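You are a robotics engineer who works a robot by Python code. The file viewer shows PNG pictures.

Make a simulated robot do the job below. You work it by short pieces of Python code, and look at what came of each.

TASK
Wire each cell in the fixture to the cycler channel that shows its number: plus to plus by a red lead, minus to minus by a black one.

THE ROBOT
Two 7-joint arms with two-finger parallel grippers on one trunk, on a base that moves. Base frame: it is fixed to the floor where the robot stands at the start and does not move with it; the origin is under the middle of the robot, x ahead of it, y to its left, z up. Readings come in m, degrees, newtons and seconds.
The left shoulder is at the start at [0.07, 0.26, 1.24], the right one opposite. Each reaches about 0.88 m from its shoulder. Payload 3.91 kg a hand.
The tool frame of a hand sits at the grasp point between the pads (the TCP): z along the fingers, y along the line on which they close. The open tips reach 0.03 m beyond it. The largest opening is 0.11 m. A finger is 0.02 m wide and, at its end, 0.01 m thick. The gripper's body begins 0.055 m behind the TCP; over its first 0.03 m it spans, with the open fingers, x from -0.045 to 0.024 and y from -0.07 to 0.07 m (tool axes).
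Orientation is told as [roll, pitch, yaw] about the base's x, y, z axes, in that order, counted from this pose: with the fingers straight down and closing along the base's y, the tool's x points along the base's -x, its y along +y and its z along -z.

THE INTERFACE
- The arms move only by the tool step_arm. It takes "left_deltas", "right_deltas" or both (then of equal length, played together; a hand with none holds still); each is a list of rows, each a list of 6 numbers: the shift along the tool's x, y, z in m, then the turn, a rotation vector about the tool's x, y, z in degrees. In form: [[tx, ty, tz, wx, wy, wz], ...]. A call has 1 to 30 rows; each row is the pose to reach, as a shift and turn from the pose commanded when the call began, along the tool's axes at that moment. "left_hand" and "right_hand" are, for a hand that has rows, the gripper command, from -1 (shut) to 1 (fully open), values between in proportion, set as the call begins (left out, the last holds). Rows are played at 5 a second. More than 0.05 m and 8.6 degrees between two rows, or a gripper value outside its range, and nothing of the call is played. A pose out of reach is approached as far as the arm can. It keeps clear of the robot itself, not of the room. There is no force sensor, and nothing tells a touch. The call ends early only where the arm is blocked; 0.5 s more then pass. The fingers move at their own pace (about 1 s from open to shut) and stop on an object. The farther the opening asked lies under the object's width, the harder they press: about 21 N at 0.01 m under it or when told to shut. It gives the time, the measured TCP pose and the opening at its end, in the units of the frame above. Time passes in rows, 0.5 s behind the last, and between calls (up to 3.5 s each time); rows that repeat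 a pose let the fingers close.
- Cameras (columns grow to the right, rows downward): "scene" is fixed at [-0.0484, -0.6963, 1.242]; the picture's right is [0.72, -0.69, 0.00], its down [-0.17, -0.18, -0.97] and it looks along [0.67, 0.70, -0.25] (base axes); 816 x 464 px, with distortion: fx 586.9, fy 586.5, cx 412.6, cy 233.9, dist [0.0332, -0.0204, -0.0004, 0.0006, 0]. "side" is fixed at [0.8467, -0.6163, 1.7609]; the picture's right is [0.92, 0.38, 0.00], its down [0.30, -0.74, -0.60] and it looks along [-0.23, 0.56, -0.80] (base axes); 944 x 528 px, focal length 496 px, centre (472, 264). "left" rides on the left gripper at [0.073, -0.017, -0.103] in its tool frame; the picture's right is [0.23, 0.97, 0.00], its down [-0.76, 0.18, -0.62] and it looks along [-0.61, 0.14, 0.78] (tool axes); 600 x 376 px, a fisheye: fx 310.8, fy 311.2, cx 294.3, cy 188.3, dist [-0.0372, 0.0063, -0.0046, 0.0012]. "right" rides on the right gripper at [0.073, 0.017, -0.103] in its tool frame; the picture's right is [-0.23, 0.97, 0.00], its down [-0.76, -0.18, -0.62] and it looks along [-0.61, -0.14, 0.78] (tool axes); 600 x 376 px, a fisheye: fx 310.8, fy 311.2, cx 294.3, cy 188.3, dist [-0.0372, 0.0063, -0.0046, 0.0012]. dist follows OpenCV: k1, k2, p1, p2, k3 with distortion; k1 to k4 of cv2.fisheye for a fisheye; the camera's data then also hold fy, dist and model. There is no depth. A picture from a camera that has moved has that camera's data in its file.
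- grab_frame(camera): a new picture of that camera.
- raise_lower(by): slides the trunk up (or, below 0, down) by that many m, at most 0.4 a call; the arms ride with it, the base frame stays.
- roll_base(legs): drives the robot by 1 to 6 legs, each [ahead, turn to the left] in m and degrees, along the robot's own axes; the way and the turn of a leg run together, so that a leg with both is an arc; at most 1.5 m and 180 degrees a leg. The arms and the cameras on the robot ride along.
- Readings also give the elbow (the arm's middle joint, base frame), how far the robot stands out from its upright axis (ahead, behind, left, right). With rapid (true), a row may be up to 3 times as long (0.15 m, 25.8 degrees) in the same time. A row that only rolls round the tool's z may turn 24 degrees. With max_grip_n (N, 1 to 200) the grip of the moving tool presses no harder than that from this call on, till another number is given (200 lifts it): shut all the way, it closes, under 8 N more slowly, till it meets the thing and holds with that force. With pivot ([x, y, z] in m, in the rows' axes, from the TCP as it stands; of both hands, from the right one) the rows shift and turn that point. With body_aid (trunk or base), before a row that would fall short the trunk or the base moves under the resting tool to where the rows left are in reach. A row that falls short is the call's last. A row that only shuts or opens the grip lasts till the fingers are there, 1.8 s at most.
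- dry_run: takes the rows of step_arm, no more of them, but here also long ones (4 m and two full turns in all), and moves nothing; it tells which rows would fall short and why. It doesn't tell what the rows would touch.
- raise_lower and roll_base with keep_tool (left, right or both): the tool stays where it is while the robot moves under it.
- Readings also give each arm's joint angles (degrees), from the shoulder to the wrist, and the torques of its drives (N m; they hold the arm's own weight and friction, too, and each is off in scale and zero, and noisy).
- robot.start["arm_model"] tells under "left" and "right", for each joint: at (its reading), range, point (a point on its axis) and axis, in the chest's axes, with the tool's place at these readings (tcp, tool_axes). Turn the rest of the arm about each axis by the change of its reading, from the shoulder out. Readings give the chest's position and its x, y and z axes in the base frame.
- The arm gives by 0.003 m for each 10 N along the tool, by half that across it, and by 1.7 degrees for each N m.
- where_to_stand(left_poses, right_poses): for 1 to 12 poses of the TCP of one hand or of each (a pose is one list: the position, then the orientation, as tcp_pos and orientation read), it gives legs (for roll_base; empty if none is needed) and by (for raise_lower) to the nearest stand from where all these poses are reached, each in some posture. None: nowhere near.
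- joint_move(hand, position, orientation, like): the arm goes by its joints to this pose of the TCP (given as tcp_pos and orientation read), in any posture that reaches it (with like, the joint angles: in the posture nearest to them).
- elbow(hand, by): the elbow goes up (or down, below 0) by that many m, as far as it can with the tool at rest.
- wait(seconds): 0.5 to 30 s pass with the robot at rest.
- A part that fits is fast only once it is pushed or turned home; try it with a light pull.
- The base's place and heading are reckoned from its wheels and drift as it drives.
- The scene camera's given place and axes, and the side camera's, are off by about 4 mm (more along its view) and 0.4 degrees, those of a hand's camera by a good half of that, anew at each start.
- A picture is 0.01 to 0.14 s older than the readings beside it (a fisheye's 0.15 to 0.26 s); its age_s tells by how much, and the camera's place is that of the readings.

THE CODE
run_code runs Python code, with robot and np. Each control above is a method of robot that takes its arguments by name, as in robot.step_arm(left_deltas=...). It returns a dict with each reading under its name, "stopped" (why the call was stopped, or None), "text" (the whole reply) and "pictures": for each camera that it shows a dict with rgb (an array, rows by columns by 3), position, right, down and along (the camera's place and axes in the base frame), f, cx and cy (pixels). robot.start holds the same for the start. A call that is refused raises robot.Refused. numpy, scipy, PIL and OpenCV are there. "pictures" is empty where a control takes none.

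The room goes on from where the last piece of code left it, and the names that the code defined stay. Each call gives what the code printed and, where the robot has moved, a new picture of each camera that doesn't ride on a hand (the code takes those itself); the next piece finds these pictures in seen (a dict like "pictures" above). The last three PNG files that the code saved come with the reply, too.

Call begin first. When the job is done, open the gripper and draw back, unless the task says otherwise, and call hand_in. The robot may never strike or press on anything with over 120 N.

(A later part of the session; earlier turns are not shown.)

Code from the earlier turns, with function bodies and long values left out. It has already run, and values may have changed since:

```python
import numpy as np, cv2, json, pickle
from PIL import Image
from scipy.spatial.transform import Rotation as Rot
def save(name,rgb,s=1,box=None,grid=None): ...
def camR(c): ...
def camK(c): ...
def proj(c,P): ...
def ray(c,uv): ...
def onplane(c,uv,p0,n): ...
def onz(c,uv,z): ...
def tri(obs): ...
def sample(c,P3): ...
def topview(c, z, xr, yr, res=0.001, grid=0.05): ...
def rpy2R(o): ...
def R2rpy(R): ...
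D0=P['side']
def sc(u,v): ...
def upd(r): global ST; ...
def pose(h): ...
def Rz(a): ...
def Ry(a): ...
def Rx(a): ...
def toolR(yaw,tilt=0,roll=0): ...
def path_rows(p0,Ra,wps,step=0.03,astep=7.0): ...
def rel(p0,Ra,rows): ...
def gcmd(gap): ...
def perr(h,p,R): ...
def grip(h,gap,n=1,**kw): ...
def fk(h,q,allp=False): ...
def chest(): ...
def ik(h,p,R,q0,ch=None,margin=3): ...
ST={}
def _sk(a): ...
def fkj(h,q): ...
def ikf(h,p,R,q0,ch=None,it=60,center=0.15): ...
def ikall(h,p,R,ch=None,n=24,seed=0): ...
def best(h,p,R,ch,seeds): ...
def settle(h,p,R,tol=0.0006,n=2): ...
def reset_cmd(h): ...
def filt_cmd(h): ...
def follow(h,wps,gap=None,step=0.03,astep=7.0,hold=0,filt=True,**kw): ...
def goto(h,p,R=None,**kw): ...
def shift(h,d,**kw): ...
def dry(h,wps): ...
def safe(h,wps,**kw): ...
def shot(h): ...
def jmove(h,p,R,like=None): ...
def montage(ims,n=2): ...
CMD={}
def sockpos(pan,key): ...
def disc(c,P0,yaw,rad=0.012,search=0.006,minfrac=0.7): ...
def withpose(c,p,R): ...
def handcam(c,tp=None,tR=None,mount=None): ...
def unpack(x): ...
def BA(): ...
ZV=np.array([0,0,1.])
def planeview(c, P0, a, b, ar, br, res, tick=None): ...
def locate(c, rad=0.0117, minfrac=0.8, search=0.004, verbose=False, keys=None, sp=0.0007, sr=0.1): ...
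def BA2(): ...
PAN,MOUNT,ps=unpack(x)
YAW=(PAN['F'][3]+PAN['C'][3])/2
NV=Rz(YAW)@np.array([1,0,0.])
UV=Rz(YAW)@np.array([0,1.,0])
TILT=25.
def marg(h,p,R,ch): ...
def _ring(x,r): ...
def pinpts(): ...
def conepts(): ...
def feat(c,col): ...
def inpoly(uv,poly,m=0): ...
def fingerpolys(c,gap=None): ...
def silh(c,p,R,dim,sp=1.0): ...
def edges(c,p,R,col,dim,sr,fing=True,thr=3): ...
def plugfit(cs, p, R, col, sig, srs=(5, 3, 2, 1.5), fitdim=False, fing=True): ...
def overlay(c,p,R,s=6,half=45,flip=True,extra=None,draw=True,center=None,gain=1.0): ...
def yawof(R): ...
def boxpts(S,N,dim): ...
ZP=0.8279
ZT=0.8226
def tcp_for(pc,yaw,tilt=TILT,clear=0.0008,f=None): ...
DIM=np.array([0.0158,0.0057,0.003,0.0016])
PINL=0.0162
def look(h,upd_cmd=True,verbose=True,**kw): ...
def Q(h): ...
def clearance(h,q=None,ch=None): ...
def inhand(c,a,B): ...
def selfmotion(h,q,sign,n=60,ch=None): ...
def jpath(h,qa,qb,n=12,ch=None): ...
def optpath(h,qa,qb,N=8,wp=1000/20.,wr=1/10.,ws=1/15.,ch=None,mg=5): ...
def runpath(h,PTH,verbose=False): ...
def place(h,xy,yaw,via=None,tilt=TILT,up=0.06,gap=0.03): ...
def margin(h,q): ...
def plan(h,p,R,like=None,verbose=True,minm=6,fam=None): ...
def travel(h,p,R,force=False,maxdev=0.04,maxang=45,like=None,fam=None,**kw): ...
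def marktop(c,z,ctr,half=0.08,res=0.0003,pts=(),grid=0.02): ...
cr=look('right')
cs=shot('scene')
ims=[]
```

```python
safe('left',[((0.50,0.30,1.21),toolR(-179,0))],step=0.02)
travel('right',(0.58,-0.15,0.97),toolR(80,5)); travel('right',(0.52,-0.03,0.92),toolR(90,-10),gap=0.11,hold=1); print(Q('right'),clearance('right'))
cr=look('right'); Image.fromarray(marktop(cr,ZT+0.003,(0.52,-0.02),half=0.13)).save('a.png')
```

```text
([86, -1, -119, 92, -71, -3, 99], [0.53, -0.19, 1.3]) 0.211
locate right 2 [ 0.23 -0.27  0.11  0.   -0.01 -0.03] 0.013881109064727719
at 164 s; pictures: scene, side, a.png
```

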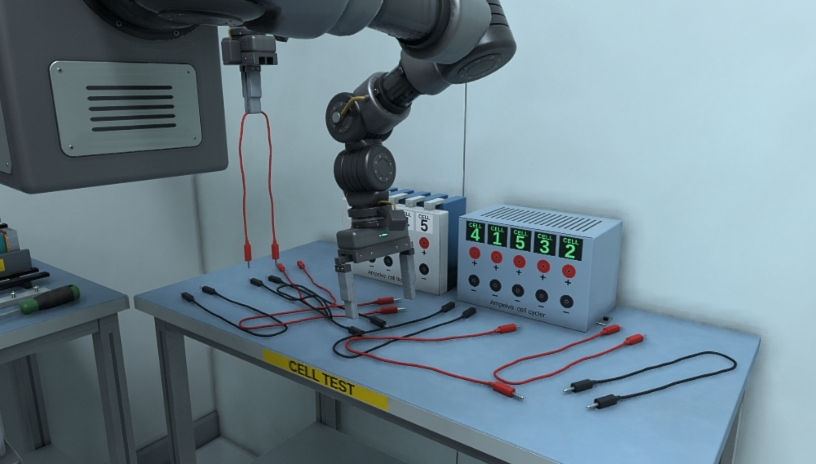

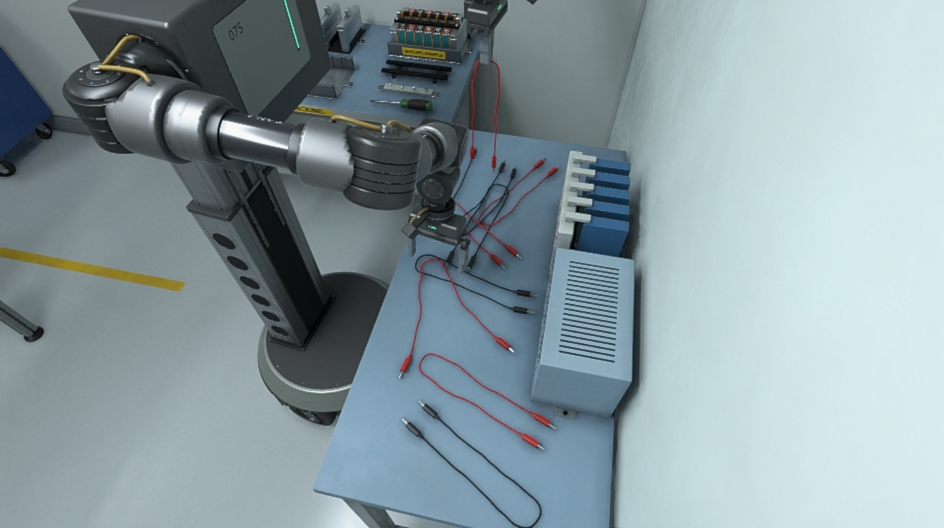

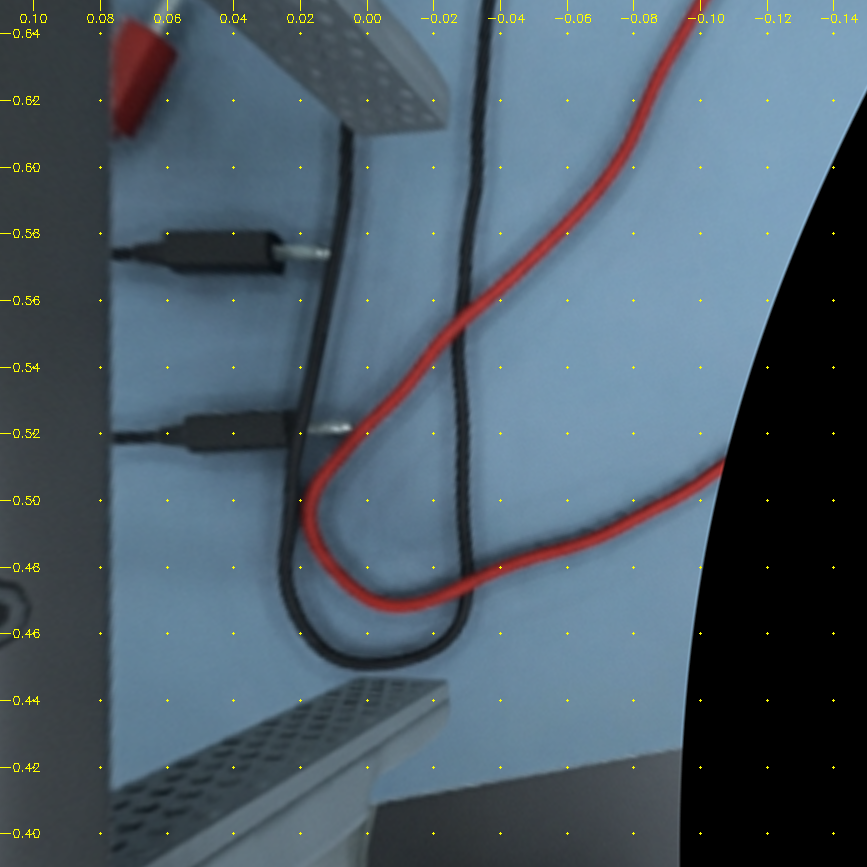

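```python
lib8 = r'''
HELD={}
def fit_on_table(c,xy,yaw,col,z=None,tries=True):
    z=ZP if z is None else z; best=None
    for dx,dy,dw in ([(0,0,0),(.004,0,0),(-.004,0,0),(0,.004,0),(0,-.004,0),(0,0,10),(0,0,-10),(0,.008,0),(0,-.008,0),(.008,0,0),(-.008,0,0)] if tries else [(0,0,0)]):
        try: a,B,inf=plugfit([c],np.array([xy[0],xy[1],z])+Rz(yaw)@np.array([dx,dy,0]),Rz(yaw+dw),col,[.01,.01,.00005,.1,.1,15],srs=(7,5,3,2,1.5))
        except Exception as e: continue
        if inf['n']<30: continue
        S,N,n=silh(c,a,B,DIM); sc=inf['n']/len(S)/(0.1+inf['med']); inf['frac']=round(inf['n']/len(S),2)
        if best is None or sc>best[0]: best=(sc,a,B,inf)
        if inf['frac']>0.75 and inf['med']<0.22: break
    if best is None: raise RuntimeError('no plug found')
    best[3].pop('dim'); return best[1:]
def hover(h,xy,yaw,col,tilt=TILT,flip=False,up=0.035,gap=0.03,high=0.09,**kw):
    ty=yaw+(180 if flip else 0); p,R=tcp_for([xy[0],xy[1],ZP],ty,tilt)
    if high: travel(h,p+ZV*high,R,gap=gap,**kw)
    d=dry(h,[(p+ZV*up,R),(p,R)])
    if 'every row' not in d: raise RuntimeError(d)
    goto(h,p+ZV*up,R,step=0.02,hold=1,gap=gap)
    c=look(h); a,B,inf=fit_on_table(c,xy,yaw,col); print('plug',a[:2],round(yawof(B),1),inf,Q(h),clearance(h))
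    HELD[h]=dict(a=a,yaw=yawof(B),col=col,tilt=tilt,flip=flip,ok=inf['med']<0.35 and inf['frac']>0.55,im=overlay(c,a,B,s=3,half=70),c=c)
    return HELD[h]
def grasp(h,lift=0.04,clear=0.0008,f=None):
    H=HELD[h]
    if not H['ok']: raise RuntimeError('poor fit')
    ty=H['yaw']+(180 if H['flip'] else 0); p,R=tcp_for([H['a'][0],H['a'][1],ZP],ty,H['tilt'],clear=clear,f=f)
    follow(h,[(p+ZV*0.02,R),(p,R)],step=0.012,hold=1,filt=False)
    c0=look(h,upd_cmd=False,verbose=False); a,B,inf0=fit_on_table(c0,H['a'],H['yaw'],H['col'],tries=False)
    hp,hR=inhand(c0,a,B); H['c0']=c0; H['hp0']=hp.copy(); H['inf0']=inf0
    g=grip(h,0); c1=handcam(shot(h)); H['c1']=c1
    hp[1]=0; hR=R.T@Rz(H['yaw']); H['hp'],H['hR']=hp,hR
    shift(h,[0,0,lift],step=0.012,hold=1); c2=handcam(shot(h)); H['c2']=c2; g2=ST[h+'_finger_gap']
    print('grasp: in hand',H['hp0']*1000,'nsock',c0['nsock'],inf0,'gap',g,g2)
    H['ims']=[H['im'],overlay(c0,a,B,s=5,half=42)]+[overlay(c,c['ep']+c['eR']@hp,c['eR']@hR,s=5,half=42,gain=1.5 if H['col']=='k' else 1) for c in(c1,c2)]
    if not 0.0095<g2<0.0122: raise RuntimeError('odd gap')
def place(h,xy,yaw,via=None,up=0.06,gap=0.03,**kw):
    H=HELD[h]; p,R=tcp_for([xy[0],xy[1],ZP],yaw+(180 if H['flip'] else 0),H['tilt'])
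    for v in (via or []): travel(h,*v,step=0.02,astep=6)
    travel(h,p+ZV*0.04,R,step=0.02,astep=6,**kw)
    safe(h,[(p+ZV*0.0003,R)],step=0.012,hold=1); grip(h,gap); shift(h,[0,0,up],step=0.02)
def show(ims,n=4,name='a.png'): Image.fromarray(montage(ims,n)).save(name)
def sidexy(uv,z=None): return onz(DC,uv,ZP if z is None else z)[:,:2]
'''
open('lib8.py','w').write(lib8); exec(lib8)
# correct the side camera against plugs measured by the hand camera
DC=dict(D0)
cd=shot('side'); print(sidexy([(404,367),(410,358),(503,343),(497,336)]))
Image.fromarray(topview(cd,ZP,(0.42,0.8),(-0.35,0.0),0.0006)).save('a.png')
```

```text
[[ 0.5502 -0.2611]
 [ 0.5525 -0.2384]
 [ 0.7177 -0.1328]
 [ 0.7001 -0.1221]]
at 164 s; pictures: a.png
```

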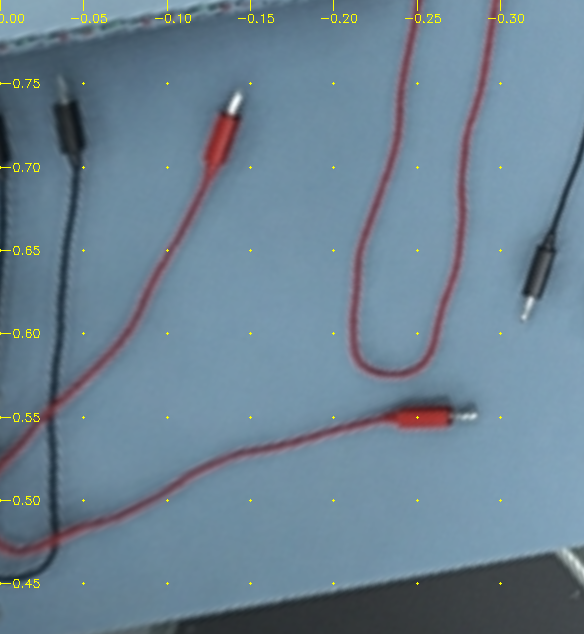

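```python
H=hover('right',(0.55,-0.255),-89,'r',tilt=0,flip=True,gap=0.024)
grasp('right'); show(H['ims'])
place('right',(0.522,-0.425),-80); print(Q('right'))
```

```text
locate right 2 [ 0.95 -0.1   0.04  0.05  0.   -0.03] 0.06315574091884239
plug [ 0.5492 -0.2545] -88.5 {'n': 120, 'med': 0.11, 'd': array([-0.53, -0.78, -0.01,  0.02, -0.01,  0.46]), 'frac': 0.82} ([86, 37, -125, 103, -53, -11, 67], [0.49, -0.43, 1.29]) 0.203
grasp: in hand [-1.2221  0.074  22.7727] nsock 2 {'n': 144, 'med': 0.36, 'd': array([-0.26,  0.11, -0.01,  0.04,  0.  , -1.54]), 'frac': 0.83} gap 0.0111 0.011
([86, 63, -120, 104, -58, -10, 34], [0.38, -0.56, 1.31])
at 176 s; pictures: scene, side, a.png
```

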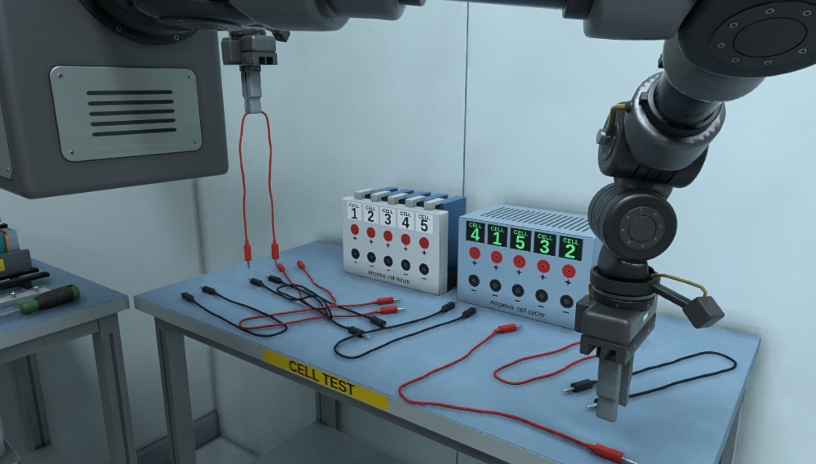

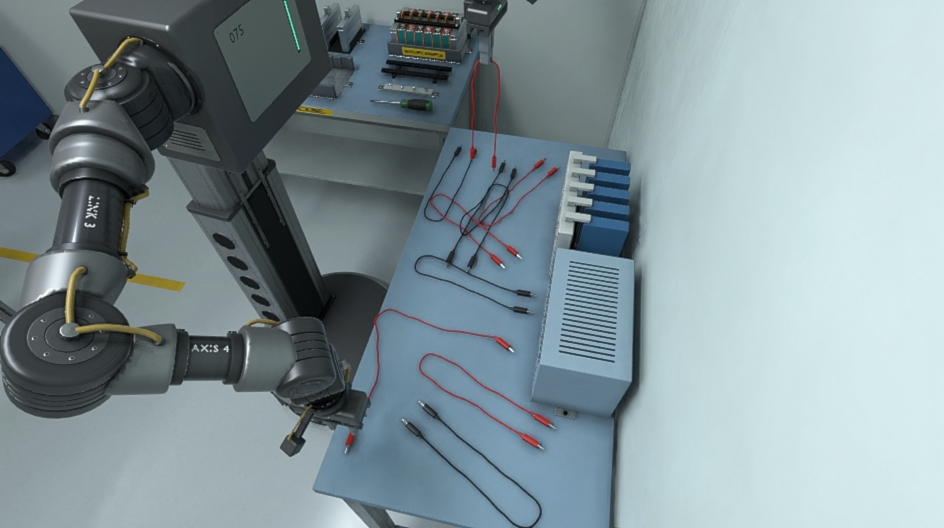

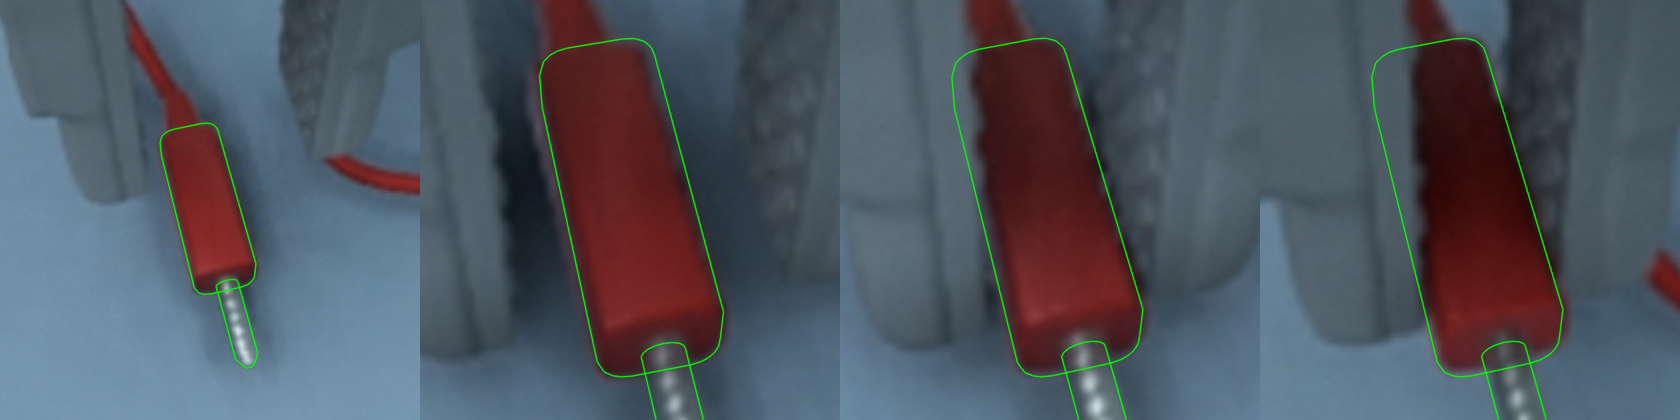

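```python
travel('right',(0.60,-0.30,0.96),toolR(40,15)); travel('right',(0.66,-0.17,0.96),toolR(0,25))
p,R=tcp_for([0.715,-0.131,ZP],-30); print(dry('right',[(p+ZV*.09,R),(p,R)]))
H=hover('right',(0.715,-0.131),-30,'r',gap=0.03,high=0.07)
show([H['im']])
```

```text
right hand would fall short: row 1 (row 1: joint 5, 7 at its end (1 is at the shoulder); short by 0.023 m and 10.0 degrees; another posture of the arm reaches the last pose; with body_aid the robot looks for a place from which the rows are in reach)
plan right [ 35.   7. -44.  80.  39. -97.  34.] dev 0.024 ang 24 clear 0.115 margin 18 zmin 0.922 n 4
([34, 16, -45, 91, -10, -93, 79], [0.39, -0.31, 1.04]) 18.1 184.8
([32, 6, -29, 83, -11, -96, 70], [0.39, -0.26, 1.03]) 50.3 186.3
Traceback (most recent call last):
  File "code44", line 4, in <module>
    H=hover('right',(0.715,-0.131),-30,'r',gap=0.03,high=0.07)
  File "code29", line 6, in runpath
    if r.get('stopped') or dq>25: raise RuntimeError('posture differs')
                                  ^^^^^^^^^^^^^^^^^^^^^^^^^^^^^^^^^^^^^
RuntimeError: posture differs
at 186 s; pictures: scene, side
```

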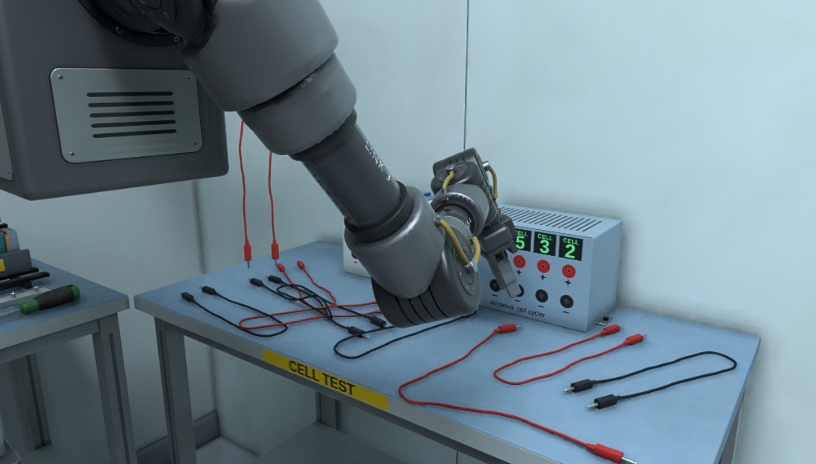

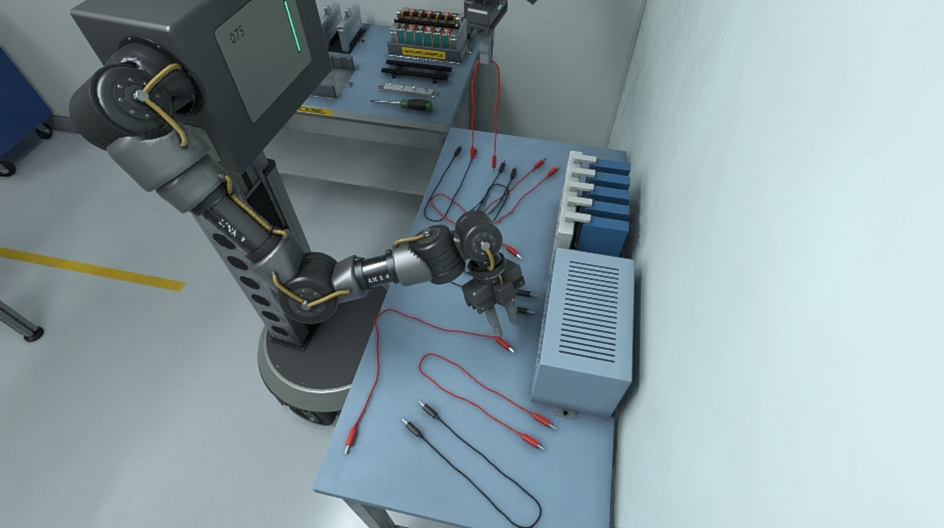

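```python
def runpath(h,PTH,verbose=False):
    for qq,a,B in PTH:
        r=jmove(h,a,B,qq); dq=np.abs(np.array(ST[h+'_joint angles'])-qq).max()
        if verbose or dq>25: print(Q(h),round(dq,1),ST['t'])
        if r.get('stopped') or dq>70: raise RuntimeError('posture differs')
HB=np.array([[x,y,z] for x in(-.024,.028) for y in(-.07,.07) for z in(-.055,-.11)]+[[-.048,y,z] for y in(-.025,.025) for z in(-.062,-.10)]+[[.073+a,b,-.11+c] for a in(-.02,.025) for b in(-.04,.04) for c in(-.02,.02)])
def handclear(p,R):
    P=p+HB@R.T; o=PAN['C'][:3]; v=(P-o)@NV; u=(P-o)@UV
    return round(float(np.min(np.linalg.norm(np.c_[np.maximum(0,-v),np.maximum(0,P[:,2]-1.01),np.maximum(0,np.maximum(-0.125-u,u-0.425))],axis=1))),3)
print(handclear(*tcp_for([0.715,-0.131,ZP],-30)),handclear(*tcp_for(sockpos(PAN,('C',0,0))-NV*0.016,YAW)),handclear(*tcp_for([0.77,-0.335,ZP],-20)))
H=hover('right',(0.715,-0.131),-30,'r',gap=0.03,high=0)
grasp('right'); show(H['ims'])
place('right',(0.775,-0.335),-15,via=[((0.70,-0.25,0.90),toolR(-25,25))]); print(Q('right'))
```

```text
0.037 0.007 0.047
locate right 3 [ 1.12  0.35  0.47 -0.16 -0.04  0.05] 0.04174092274303279
plug [ 0.7174 -0.1324] -19.1 {'n': 121, 'med': 0.18, 'd': array([ 2.78, -0.07, -0.01, -0.03,  0.01, 10.93]), 'frac': 0.86} ([32, 7, -33, 78, -9, -92, 72], [0.39, -0.26, 1.03]) 0.101
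grasp: in hand [ 2.9454 -0.2039 24.2437] nsock 1 {'n': 130, 'med': 0.44, 'd': array([-0.81,  0.02, -0.02, -0.03,  0.02, -0.77]), 'frac': 0.85} gap 0.0111 0.0111
([32, 14, 4, 72, -30, -80, 42], [0.39, -0.33, 1.04])
at 197 s; pictures: scene, side, a.png
```

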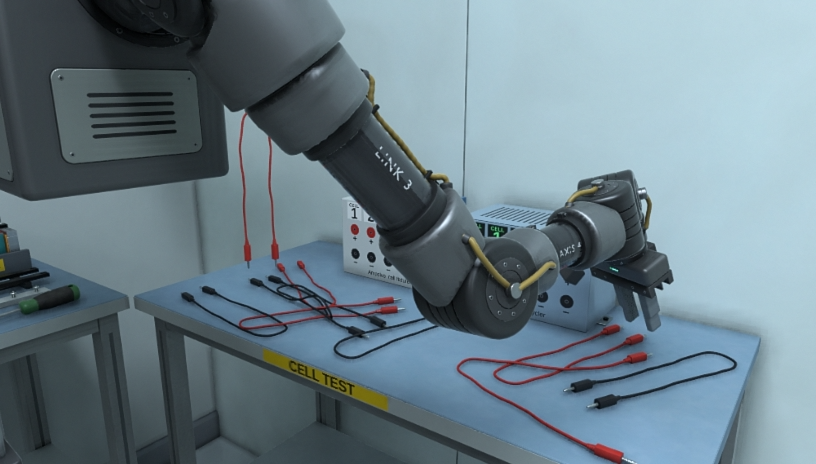

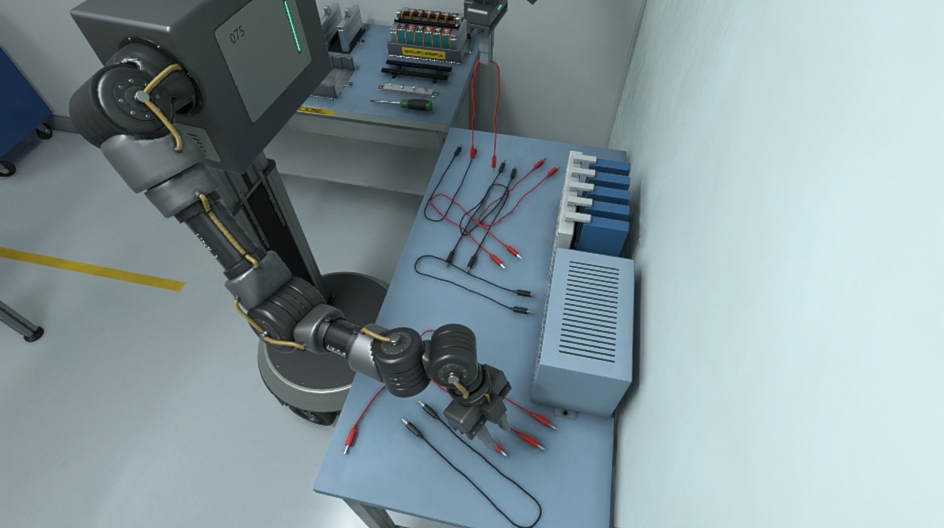

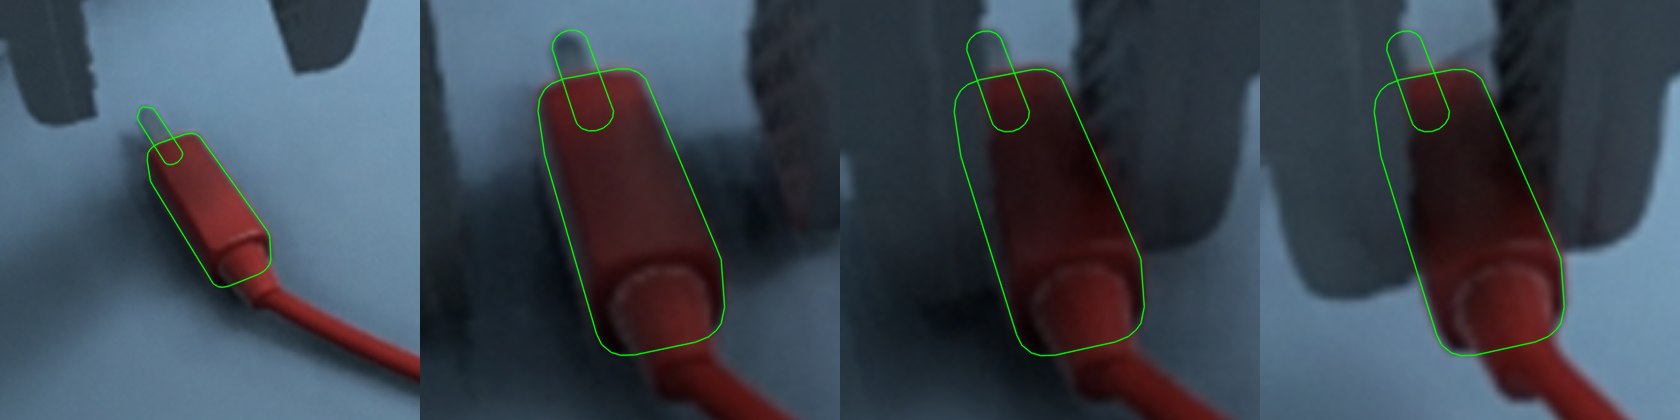

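```python
travel('right',(0.70,-0.2,0.93),toolR(5,25))
H=hover('right',(0.7235,-0.0406),10,'k',gap=0.03,high=0.07)
grasp('right'); show(H['ims'])
```

```text
locate right 6 [-0.55 -0.69 -1.08 -0.15  0.05 -0.04] 0.03926162956923595
plug [ 0.724  -0.0408] 8.7 {'n': 121, 'med': 0.31, 'd': array([ 4.43, -0.28, -0.01, -0.03,  0.01, -1.31]), 'frac': 0.86} ([33, 1, -25, 74, -31, -78, 50], [0.39, -0.23, 1.03]) 0.097
grasp: in hand [ 4.0164 -1.7659 26.9935] nsock 2 {'n': 97, 'med': 0.27, 'd': array([-0.02, -0.79, -0.01, -0.02, -0.  , -1.12]), 'frac': 0.64} gap 0.0111 0.0111
at 205 s; pictures: scene, side, a.png
```

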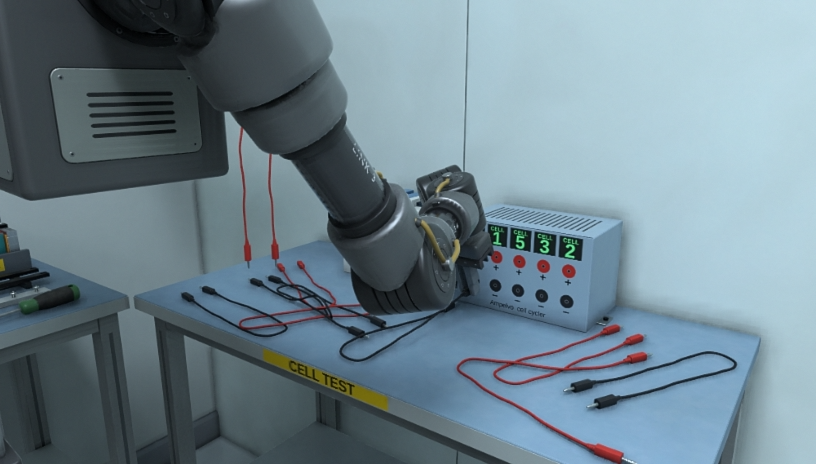

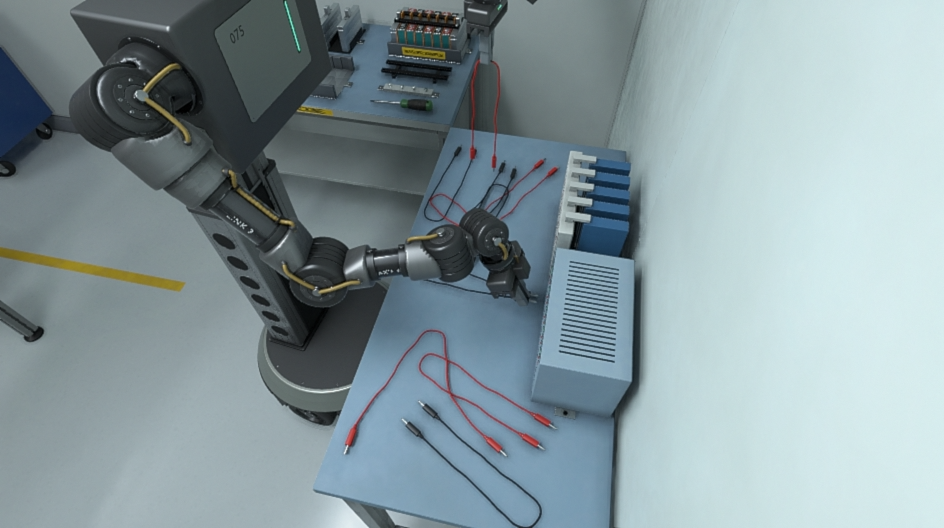

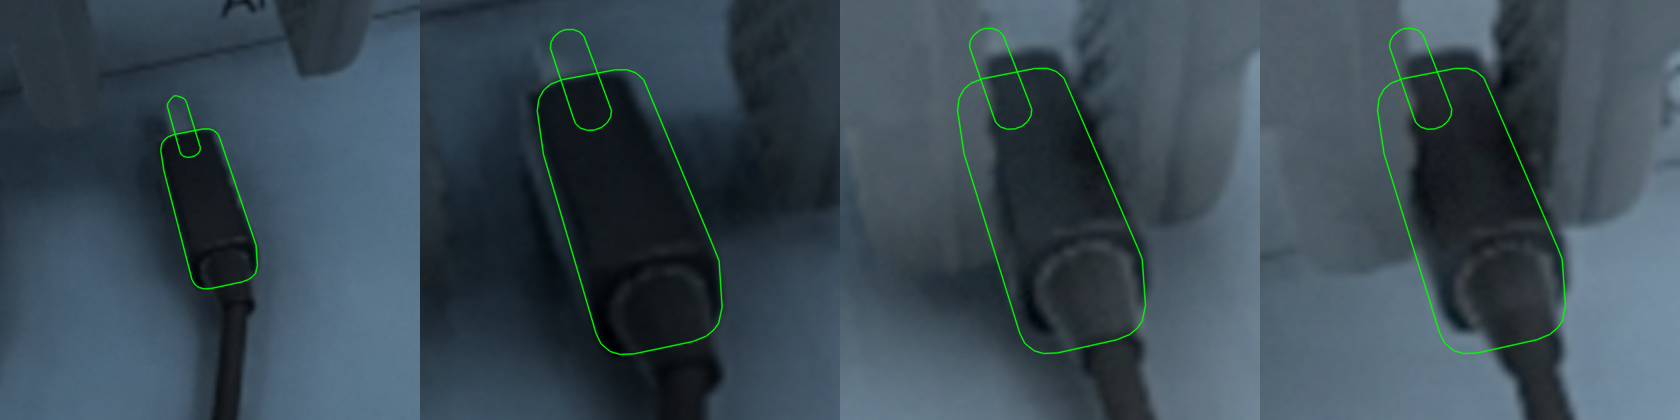

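```python
def fit_inhand(h,c,sig=(0.003,0.00005,0.0004,0.05,0.2,0.05),srs=(6,4,2,1.5),store=True):
    H=HELD[h]; a,B,inf=plugfit([c],c['ep']+c['eR']@H['hp'],c['eR']@H['hR'],H['col'],sig,srs=srs); inf.pop('dim')
    hp,hR=inhand(c,a,B)
    if store: H['hp'],H['hR']=hp,hR
    return a,B,inf
c1=locate(H['c1'],verbose=True,minfrac=0.6,sp=0.002); c0=locate(H['c0'],verbose=True,minfrac=0.6,sp=0.002); c2=locate(H['c2'],verbose=True,minfrac=0.6,sp=0.002)
print('tcp z',c0['ep'][2],c1['ep'][2],c2['ep'][2]-0.04,'nominal',tcp_for([0,0,ZP],0)[0][2])
a=c1['ep']+c1['eR']@H['hp']; a[2]=ZP; H['hp']=c1['eR'].T@(a-c1['ep'])
a,B,inf=fit_inhand('right',c2); print(inf,H['hp']*1000)
ims=[overlay(c2,a,B,s=5,half=42,gain=1.5)]
def target(h,key,d,du=0,dz=0):
    H=HELD[h]; Bp=Rz(YAW); R=Bp@H['hR'].T
    a=sockpos(PAN,key)-NV*(d+DIM[0]+PINL)+UV*du+ZV*dz
    return a-R@H['hp'],R
def tiperr(c,key):
    H=HELD[c['hand']]; a=c['ep']+c['eR']@H['hp']; B=c['eR']@H['hR']; e=a+B[:,0]*(DIM[0]+PINL)-sockpos(PAN,key)
    return np.round([e@NV*1000,e@UV*1000,e[2]*1000],2),np.round(Rot.from_matrix(Rz(YAW).T@B).as_rotvec(degrees=True),2)
key=('C',4,0)
p,R=target('right',key,0.015)
safe('right',[(CMD['right'][0]-NV*0.015+ZV*0.01,R),(p-NV*0.01+ZV*0.01,R),(p,R)],step=0.02)
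for i in range(3):
    c=look('right',upd_cmd=False,minfrac=0.6,sp=0.002); print(ST['t'],c['age_s'],tiperr(c,key),c['socks'])
    upd(robot.wait(seconds=0.5))
a,B,inf=fit_inhand('right',c,store=False); print(inf)
ims.append(overlay(c,a,B,s=5,half=42,gain=1.5)); ims.append(overlay(c,a,B,s=1,half=210,extra=[sockpos(PAN,k) for k in c['socks']])); show(ims)
```

```text
locate right 3 [ 0.15  0.86  0.5   0.02 -0.    0.  ] 0.014018167452308697
locate right 3 [ 0.39  1.3   2.48  0.03 -0.01 -0.  ] 0.01624756853131297
locate right 8 [-0.26  1.91 -0.86  0.2  -0.04 -0.  ] 0.031030390023556793
tcp z 0.8540510104432704 0.8520693493533377 0.8507186075981763 nominal 0.8515740625151433
{'n': 41, 'med': 0.21, 'd': array([-0.71, -0.09,  0.9 , -0.  ,  0.09,  0.02])} [ 3.4364 -0.0904 24.0752]
locate right 6 [ 1.55  2.05 -0.64  0.07  0.02 -0.05] 0.021342808770504294
207.7 0.202 (array([-13.03,   1.73,  -0.68]), array([ 0.09, -0.  , -0.05])) [('C', 0, 0), ('C', 0, 1), ('C', 1, 0), ('C', 1, 1), ('C', 2, 0), ('C', 3, 0)]
locate right 6 [ 0.84  1.87 -0.27  0.09  0.   -0.06] 0.025766787534247472
208.2 0.212 (array([-13.75,   1.68,  -0.3 ]), array([ 0.1 , -0.02, -0.06])) [('C', 0, 0), ('C', 0, 1), ('C', 1, 0), ('C', 1, 1), ('C', 2, 0), ('C', 3, 0)]
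locate right 6 [ 1.04  1.93 -0.58  0.09  0.   -0.06] 0.024387930685493348
208.7 0.19 (array([-13.55,   1.7 ,  -0.61]), array([ 0.1 , -0.02, -0.06])) [('C', 0, 0), ('C', 0, 1), ('C', 1, 0), ('C', 1, 1), ('C', 2, 0), ('C', 3, 0)]
{'n': 42, 'med': 0.12, 'd': array([-0.18, -0.05,  0.14, -0.  ,  0.11,  0.01])}
at 209 s; pictures: scene, side, a.png
```

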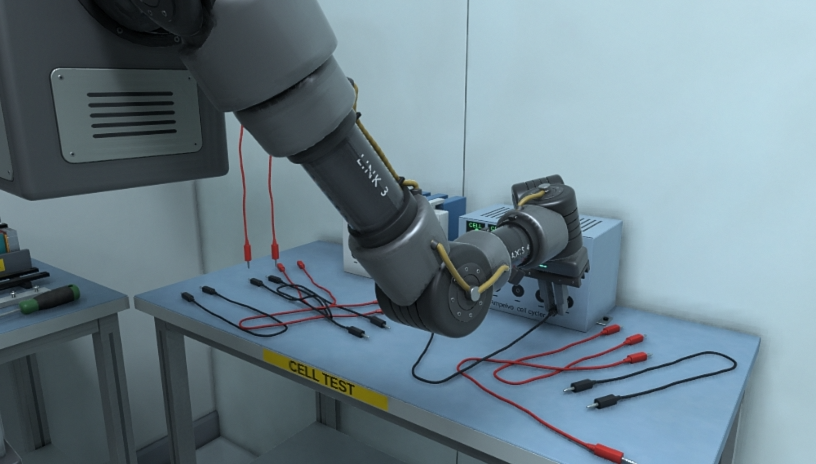

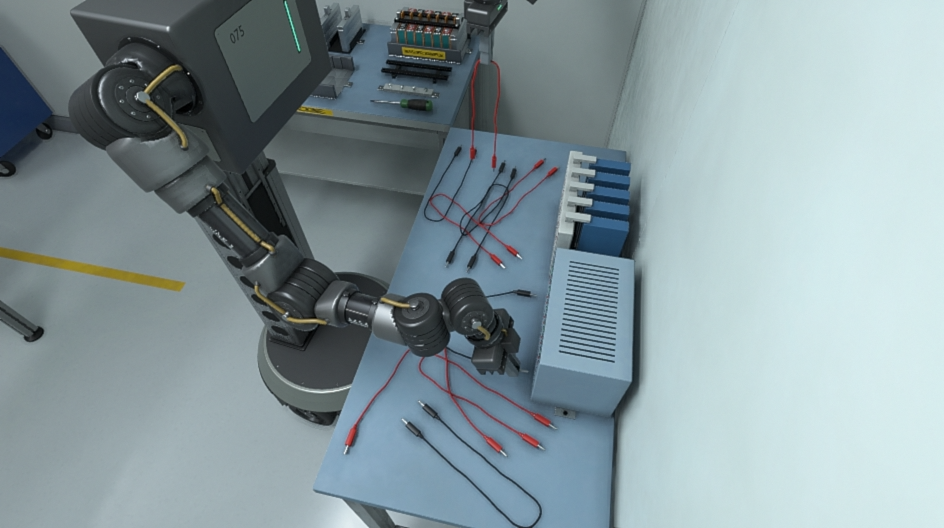

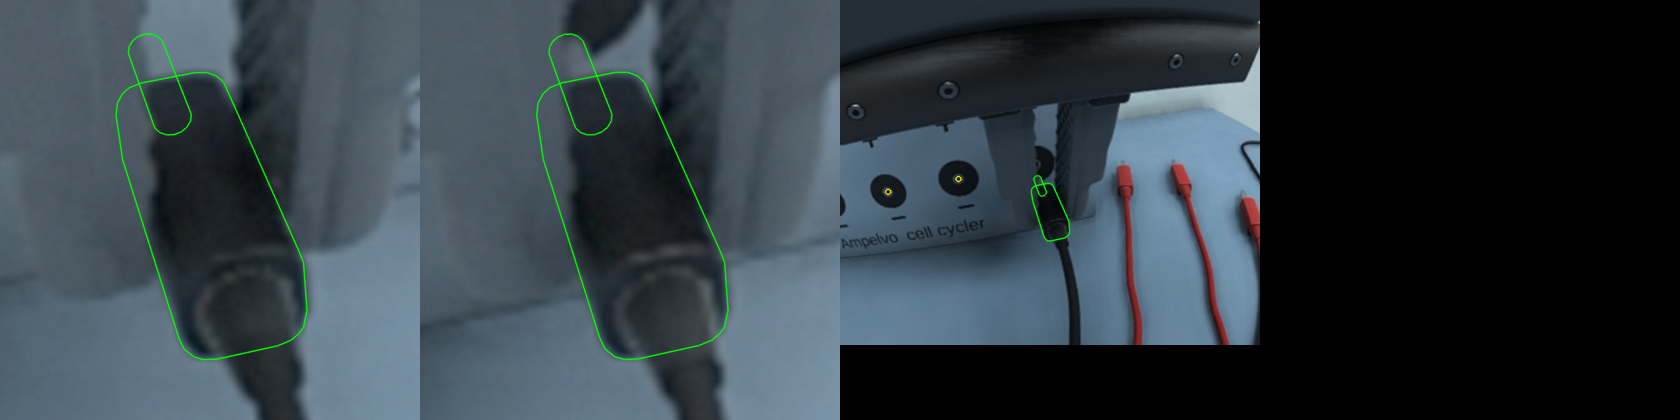

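```python
def calm(s=0.8): upd(robot.wait(seconds=s))
def fine(h,**kw):
    calm(); kw.setdefault('minfrac',0.55); kw.setdefault('sp',0.003); return look(h,upd_cmd=False,verbose=False,**kw)
def align(h,key,d,tol=0.25,n=4,du=0,dz=0):
    for i in range(n):
        c=fine(h); e,an=tiperr(c,key)
        if c['nsock']<2: raise RuntimeError('too few sockets seen')
        print('  align',e,an,c['nsock'],round(c['rms'],2))
        CMD[h]=(c['ep'],c['eR'])
        if abs(e[1]-du*1000)<tol and abs(e[2]-dz*1000)<tol and abs(e[0]+d*1000)<0.7 and np.abs(an).max()<0.5: break
        p,R=target(h,key,d,du,dz); goto(h,p,R,step=0.004,filt=False)
    return c
def push(h,key,dmm,step=0.0015):
    shift(h,NV*dmm/1000,step=step); c=fine(h); e,an=tiperr(c,key)
    H=HELD[h]; p,R=CMD[h]; ec=tiperr(dict(hand=h,ep=p,eR=R),key)[0]
    a,B,inf=fit_inhand(h,c,store=False,srs=(3,2,1.5),sig=(0.003,0.00005,0.0002,0.05,0.2,0.05))
    print('  cmd',ec,'is',e,an,'gives %.2f'%(ec[0]-e[0]),'n',c['nsock'],'slip',inf['d'][[0,2]],inf['n'],'gap',ST[h+'_finger_gap'])
    c['ov']=overlay(c,c['ep']+c['eR']@H['hp'],c['eR']@H['hR'],s=4,half=50,gain=1.5 if H['col']=='k' else 1,extra=[sockpos(PAN,key)]); c['e']=e; c['gives']=ec[0]-e[0]; c['slip']=inf['d'][0]
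    return c
t=np.radians(25); H['hp']=np.array([-8.0*np.cos(t)+23.85*np.sin(t),0,8.0*np.sin(t)+23.85*np.cos(t)])/1000; H['hR']=toolR(0,25).T; print(H['hp'])
c=align('right',key,0.003)
ims=[overlay(c,c['ep']+c['eR']@H['hp'],c['eR']@H['hR'],s=4,half=50,gain=1.5,extra=[sockpos(PAN,key)])]
for dd in (3,2,2): ims.append(push('right',key,dd)['ov'])
show(ims)
```

```text
[0.0028 0.     0.025 ]
  align [-12.6    1.79  -1.09] [ 0.1  -0.11 -0.08] 6 0.02
  align [-3.51 -0.71  1.09] [ 0.09 -0.04 -0.08] 5 0.02
  align [-3.99  0.13 -0.29] [ 0.09 -0.05 -0.08] 6 0.03
  align [-2.16 -0.04 -0.5 ] [-0.08  0.03  0.1 ] 5 0.02
  cmd [0. 0. 0.] is [-0.42  0.13  0.59] [-0.08  0.03  0.09] gives 0.42 n 5 slip [-1.16  0.1 ] 42 gap 0.0111
  cmd [2. 0. 0.] is [ 1.23 -0.06  0.26] [-0.07  0.02  0.12] gives 0.77 n 5 slip [-1.16  0.11] 42 gap 0.0111
  cmd [ 4. -0.  0.] is [ 2.65 -0.03  0.15] [-0.07  0.04  0.14] gives 1.35 n 5 slip [-1.17  0.09] 42 gap 0.0111
at 219 s; pictures: scene, side, a.png
```

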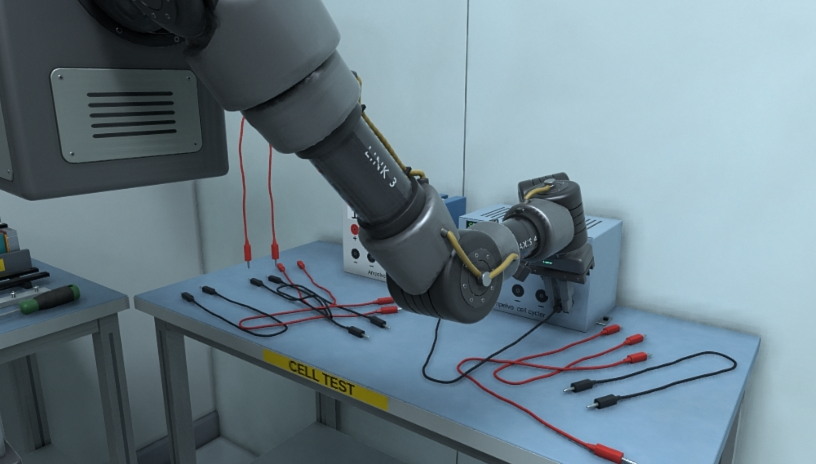

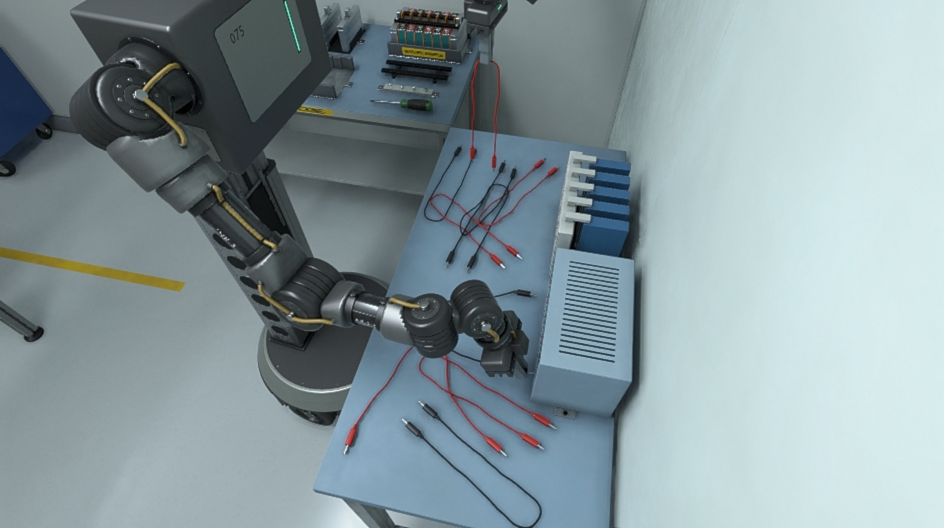

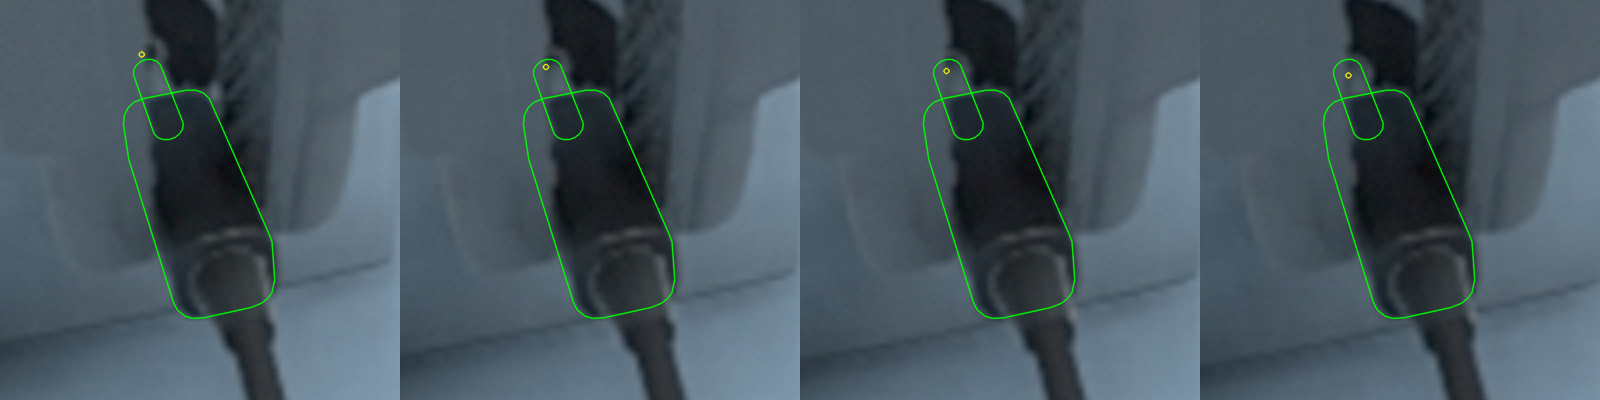

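```python
ims=[]
for dd in (2,3,3,3,2):
    c=push('right',key,dd); ims.append(c['ov']); print('     ',ST['right_joint torques'])
    if c['gives']>4.5: break
show(ims[-4:])
```

```text
cmd [6. 0. 0.] is [4.76 0.21 0.17] [-0.06  0.07  0.13] gives 1.24 n 5 slip [-1.02  0.17] 41 gap 0.0111
      [28.06, 2.03, -0.02, 9.17, 0.24, 0.43, -0.1]
  cmd [9. 0. 0.] is [7.56 0.19 0.17] [-0.03  0.11  0.24] gives 1.44 n 5 slip [-0.95  0.2 ] 41 gap 0.0111
      [29.41, 2.73, 0.02, 9.28, 0.45, 0.48, -0.12]
  cmd [12.  0.  0.] is [10.6   0.25  0.1 ] [-0.04  0.16  0.18] gives 1.40 n 5 slip [-1.07  0.11] 41 gap 0.0111
      [30.51, 2.28, -0.03, 9.75, 0.41, 0.63, -0.14]
  cmd [15.  0.  0.] is [12.01  0.27  0.05] [-0.06  0.17  0.21] gives 2.99 n 5 slip [-1.1  0.1] 42 gap 0.0111
      [31.4, 1.73, -0.04, 9.53, 0.59, 0.97, -0.13]
  cmd [17.  0.  0.] is [13.44  0.28 -0.  ] [-0.09  0.28  0.22] gives 3.56 n 5 slip [-0.99  0.17] 37 gap 0.0111
      [33.32, 1.8, -0.02, 10.57, 0.74, 1.44, -0.14]
at 227 s; pictures: scene, side, a.png
```

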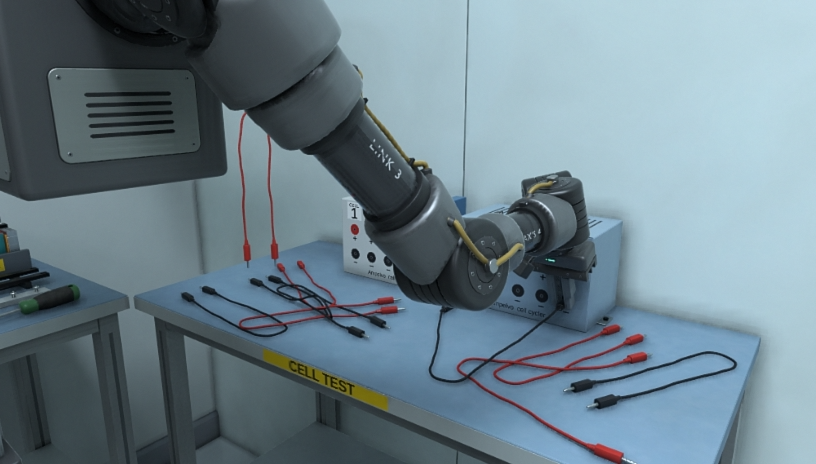

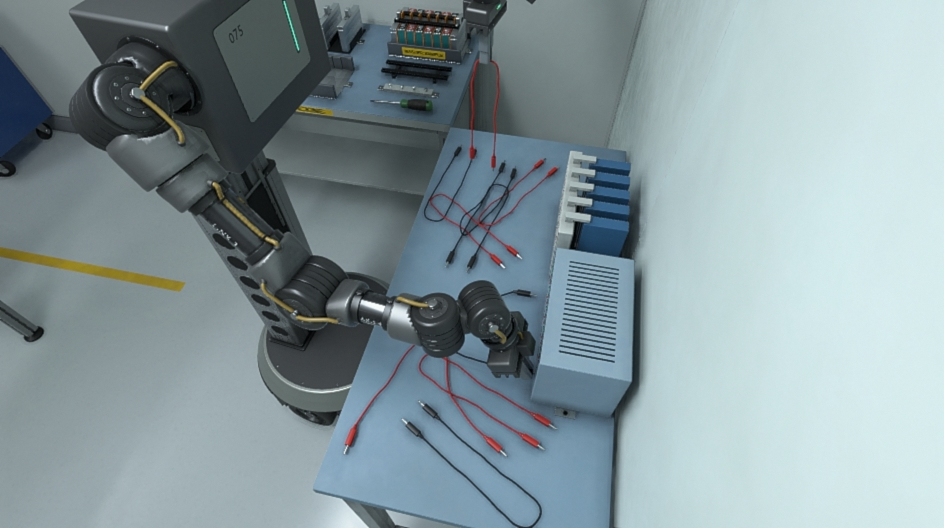

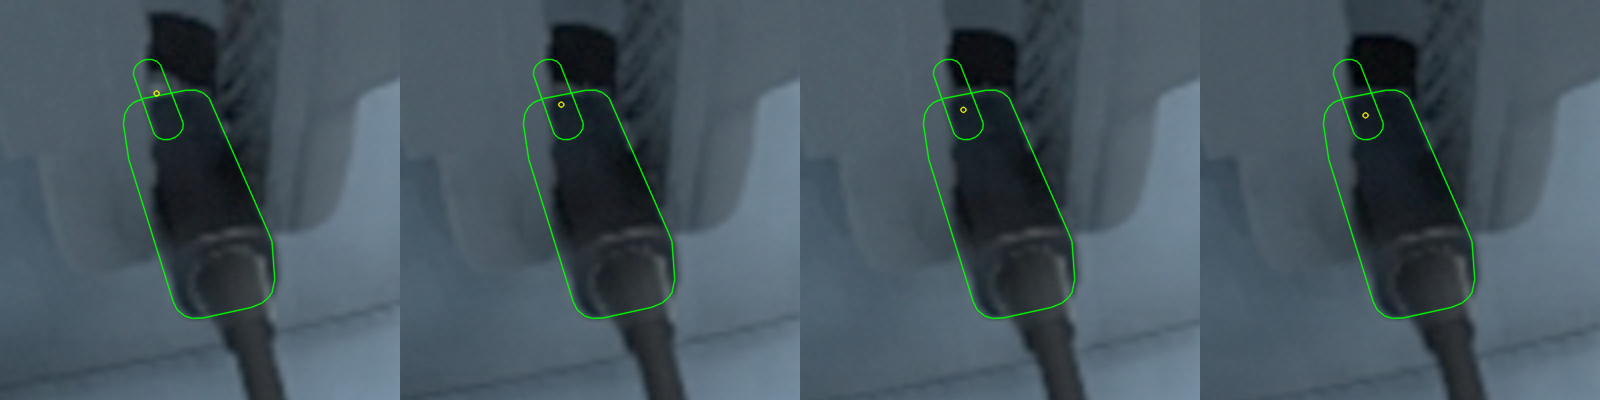

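```python
ims=[]
for dd in (1.5,1.5,1.5,1.5,1.5):
    c=push('right',key,dd); ims.append(c['ov']); print('     ',ST['right_joint torques'])
    if c['gives']>6 or ST['right_joint torques'][5]>3.5: break
show(ims[-4:])
```

```text
cmd [18.5  0.   0. ] is [15.92  0.3   0.01] [-0.08  0.2   0.2 ] gives 2.58 n 5 slip [-1.02  0.17] 32 gap 0.0111
      [32.46, 1.51, 0.1, 9.77, 0.49, 1.19, -0.16]
  cmd [20.  0.  0.] is [17.29  0.3   0.02] [-0.05  0.23  0.25] gives 2.71 n 5 slip [-0.68  0.3 ] 29 gap 0.0111
      [32.47, 2.07, 0.14, 10.0, 0.7, 1.07, -0.16]
  cmd [21.5  0.   0. ] is [17.36  0.3  -0.04] [-0.02  0.38  0.27] gives 4.14 n 5 slip [-0.6   0.29] 27 gap 0.0111
      [35.5, 2.36, 0.46, 11.6, 0.9, 1.44, -0.16]
  cmd [23.  0.  0.] is [17.46  0.32 -0.1 ] [-0.05  0.43  0.23] gives 5.54 n 5 slip [-0.59  0.3 ] 27 gap 0.0111
      [36.37, 1.71, 0.41, 11.79, 0.92, 1.68, -0.15]
  cmd [24.5  0.   0. ] is [17.54  0.33 -0.16] [-0.1   0.49  0.18] gives 6.96 n 5 slip [-0.59  0.29] 27 gap 0.0111
      [37.42, 1.12, 0.39, 11.54, 1.12, 2.17, -0.22]
at 233 s; pictures: scene, side, a.png
```

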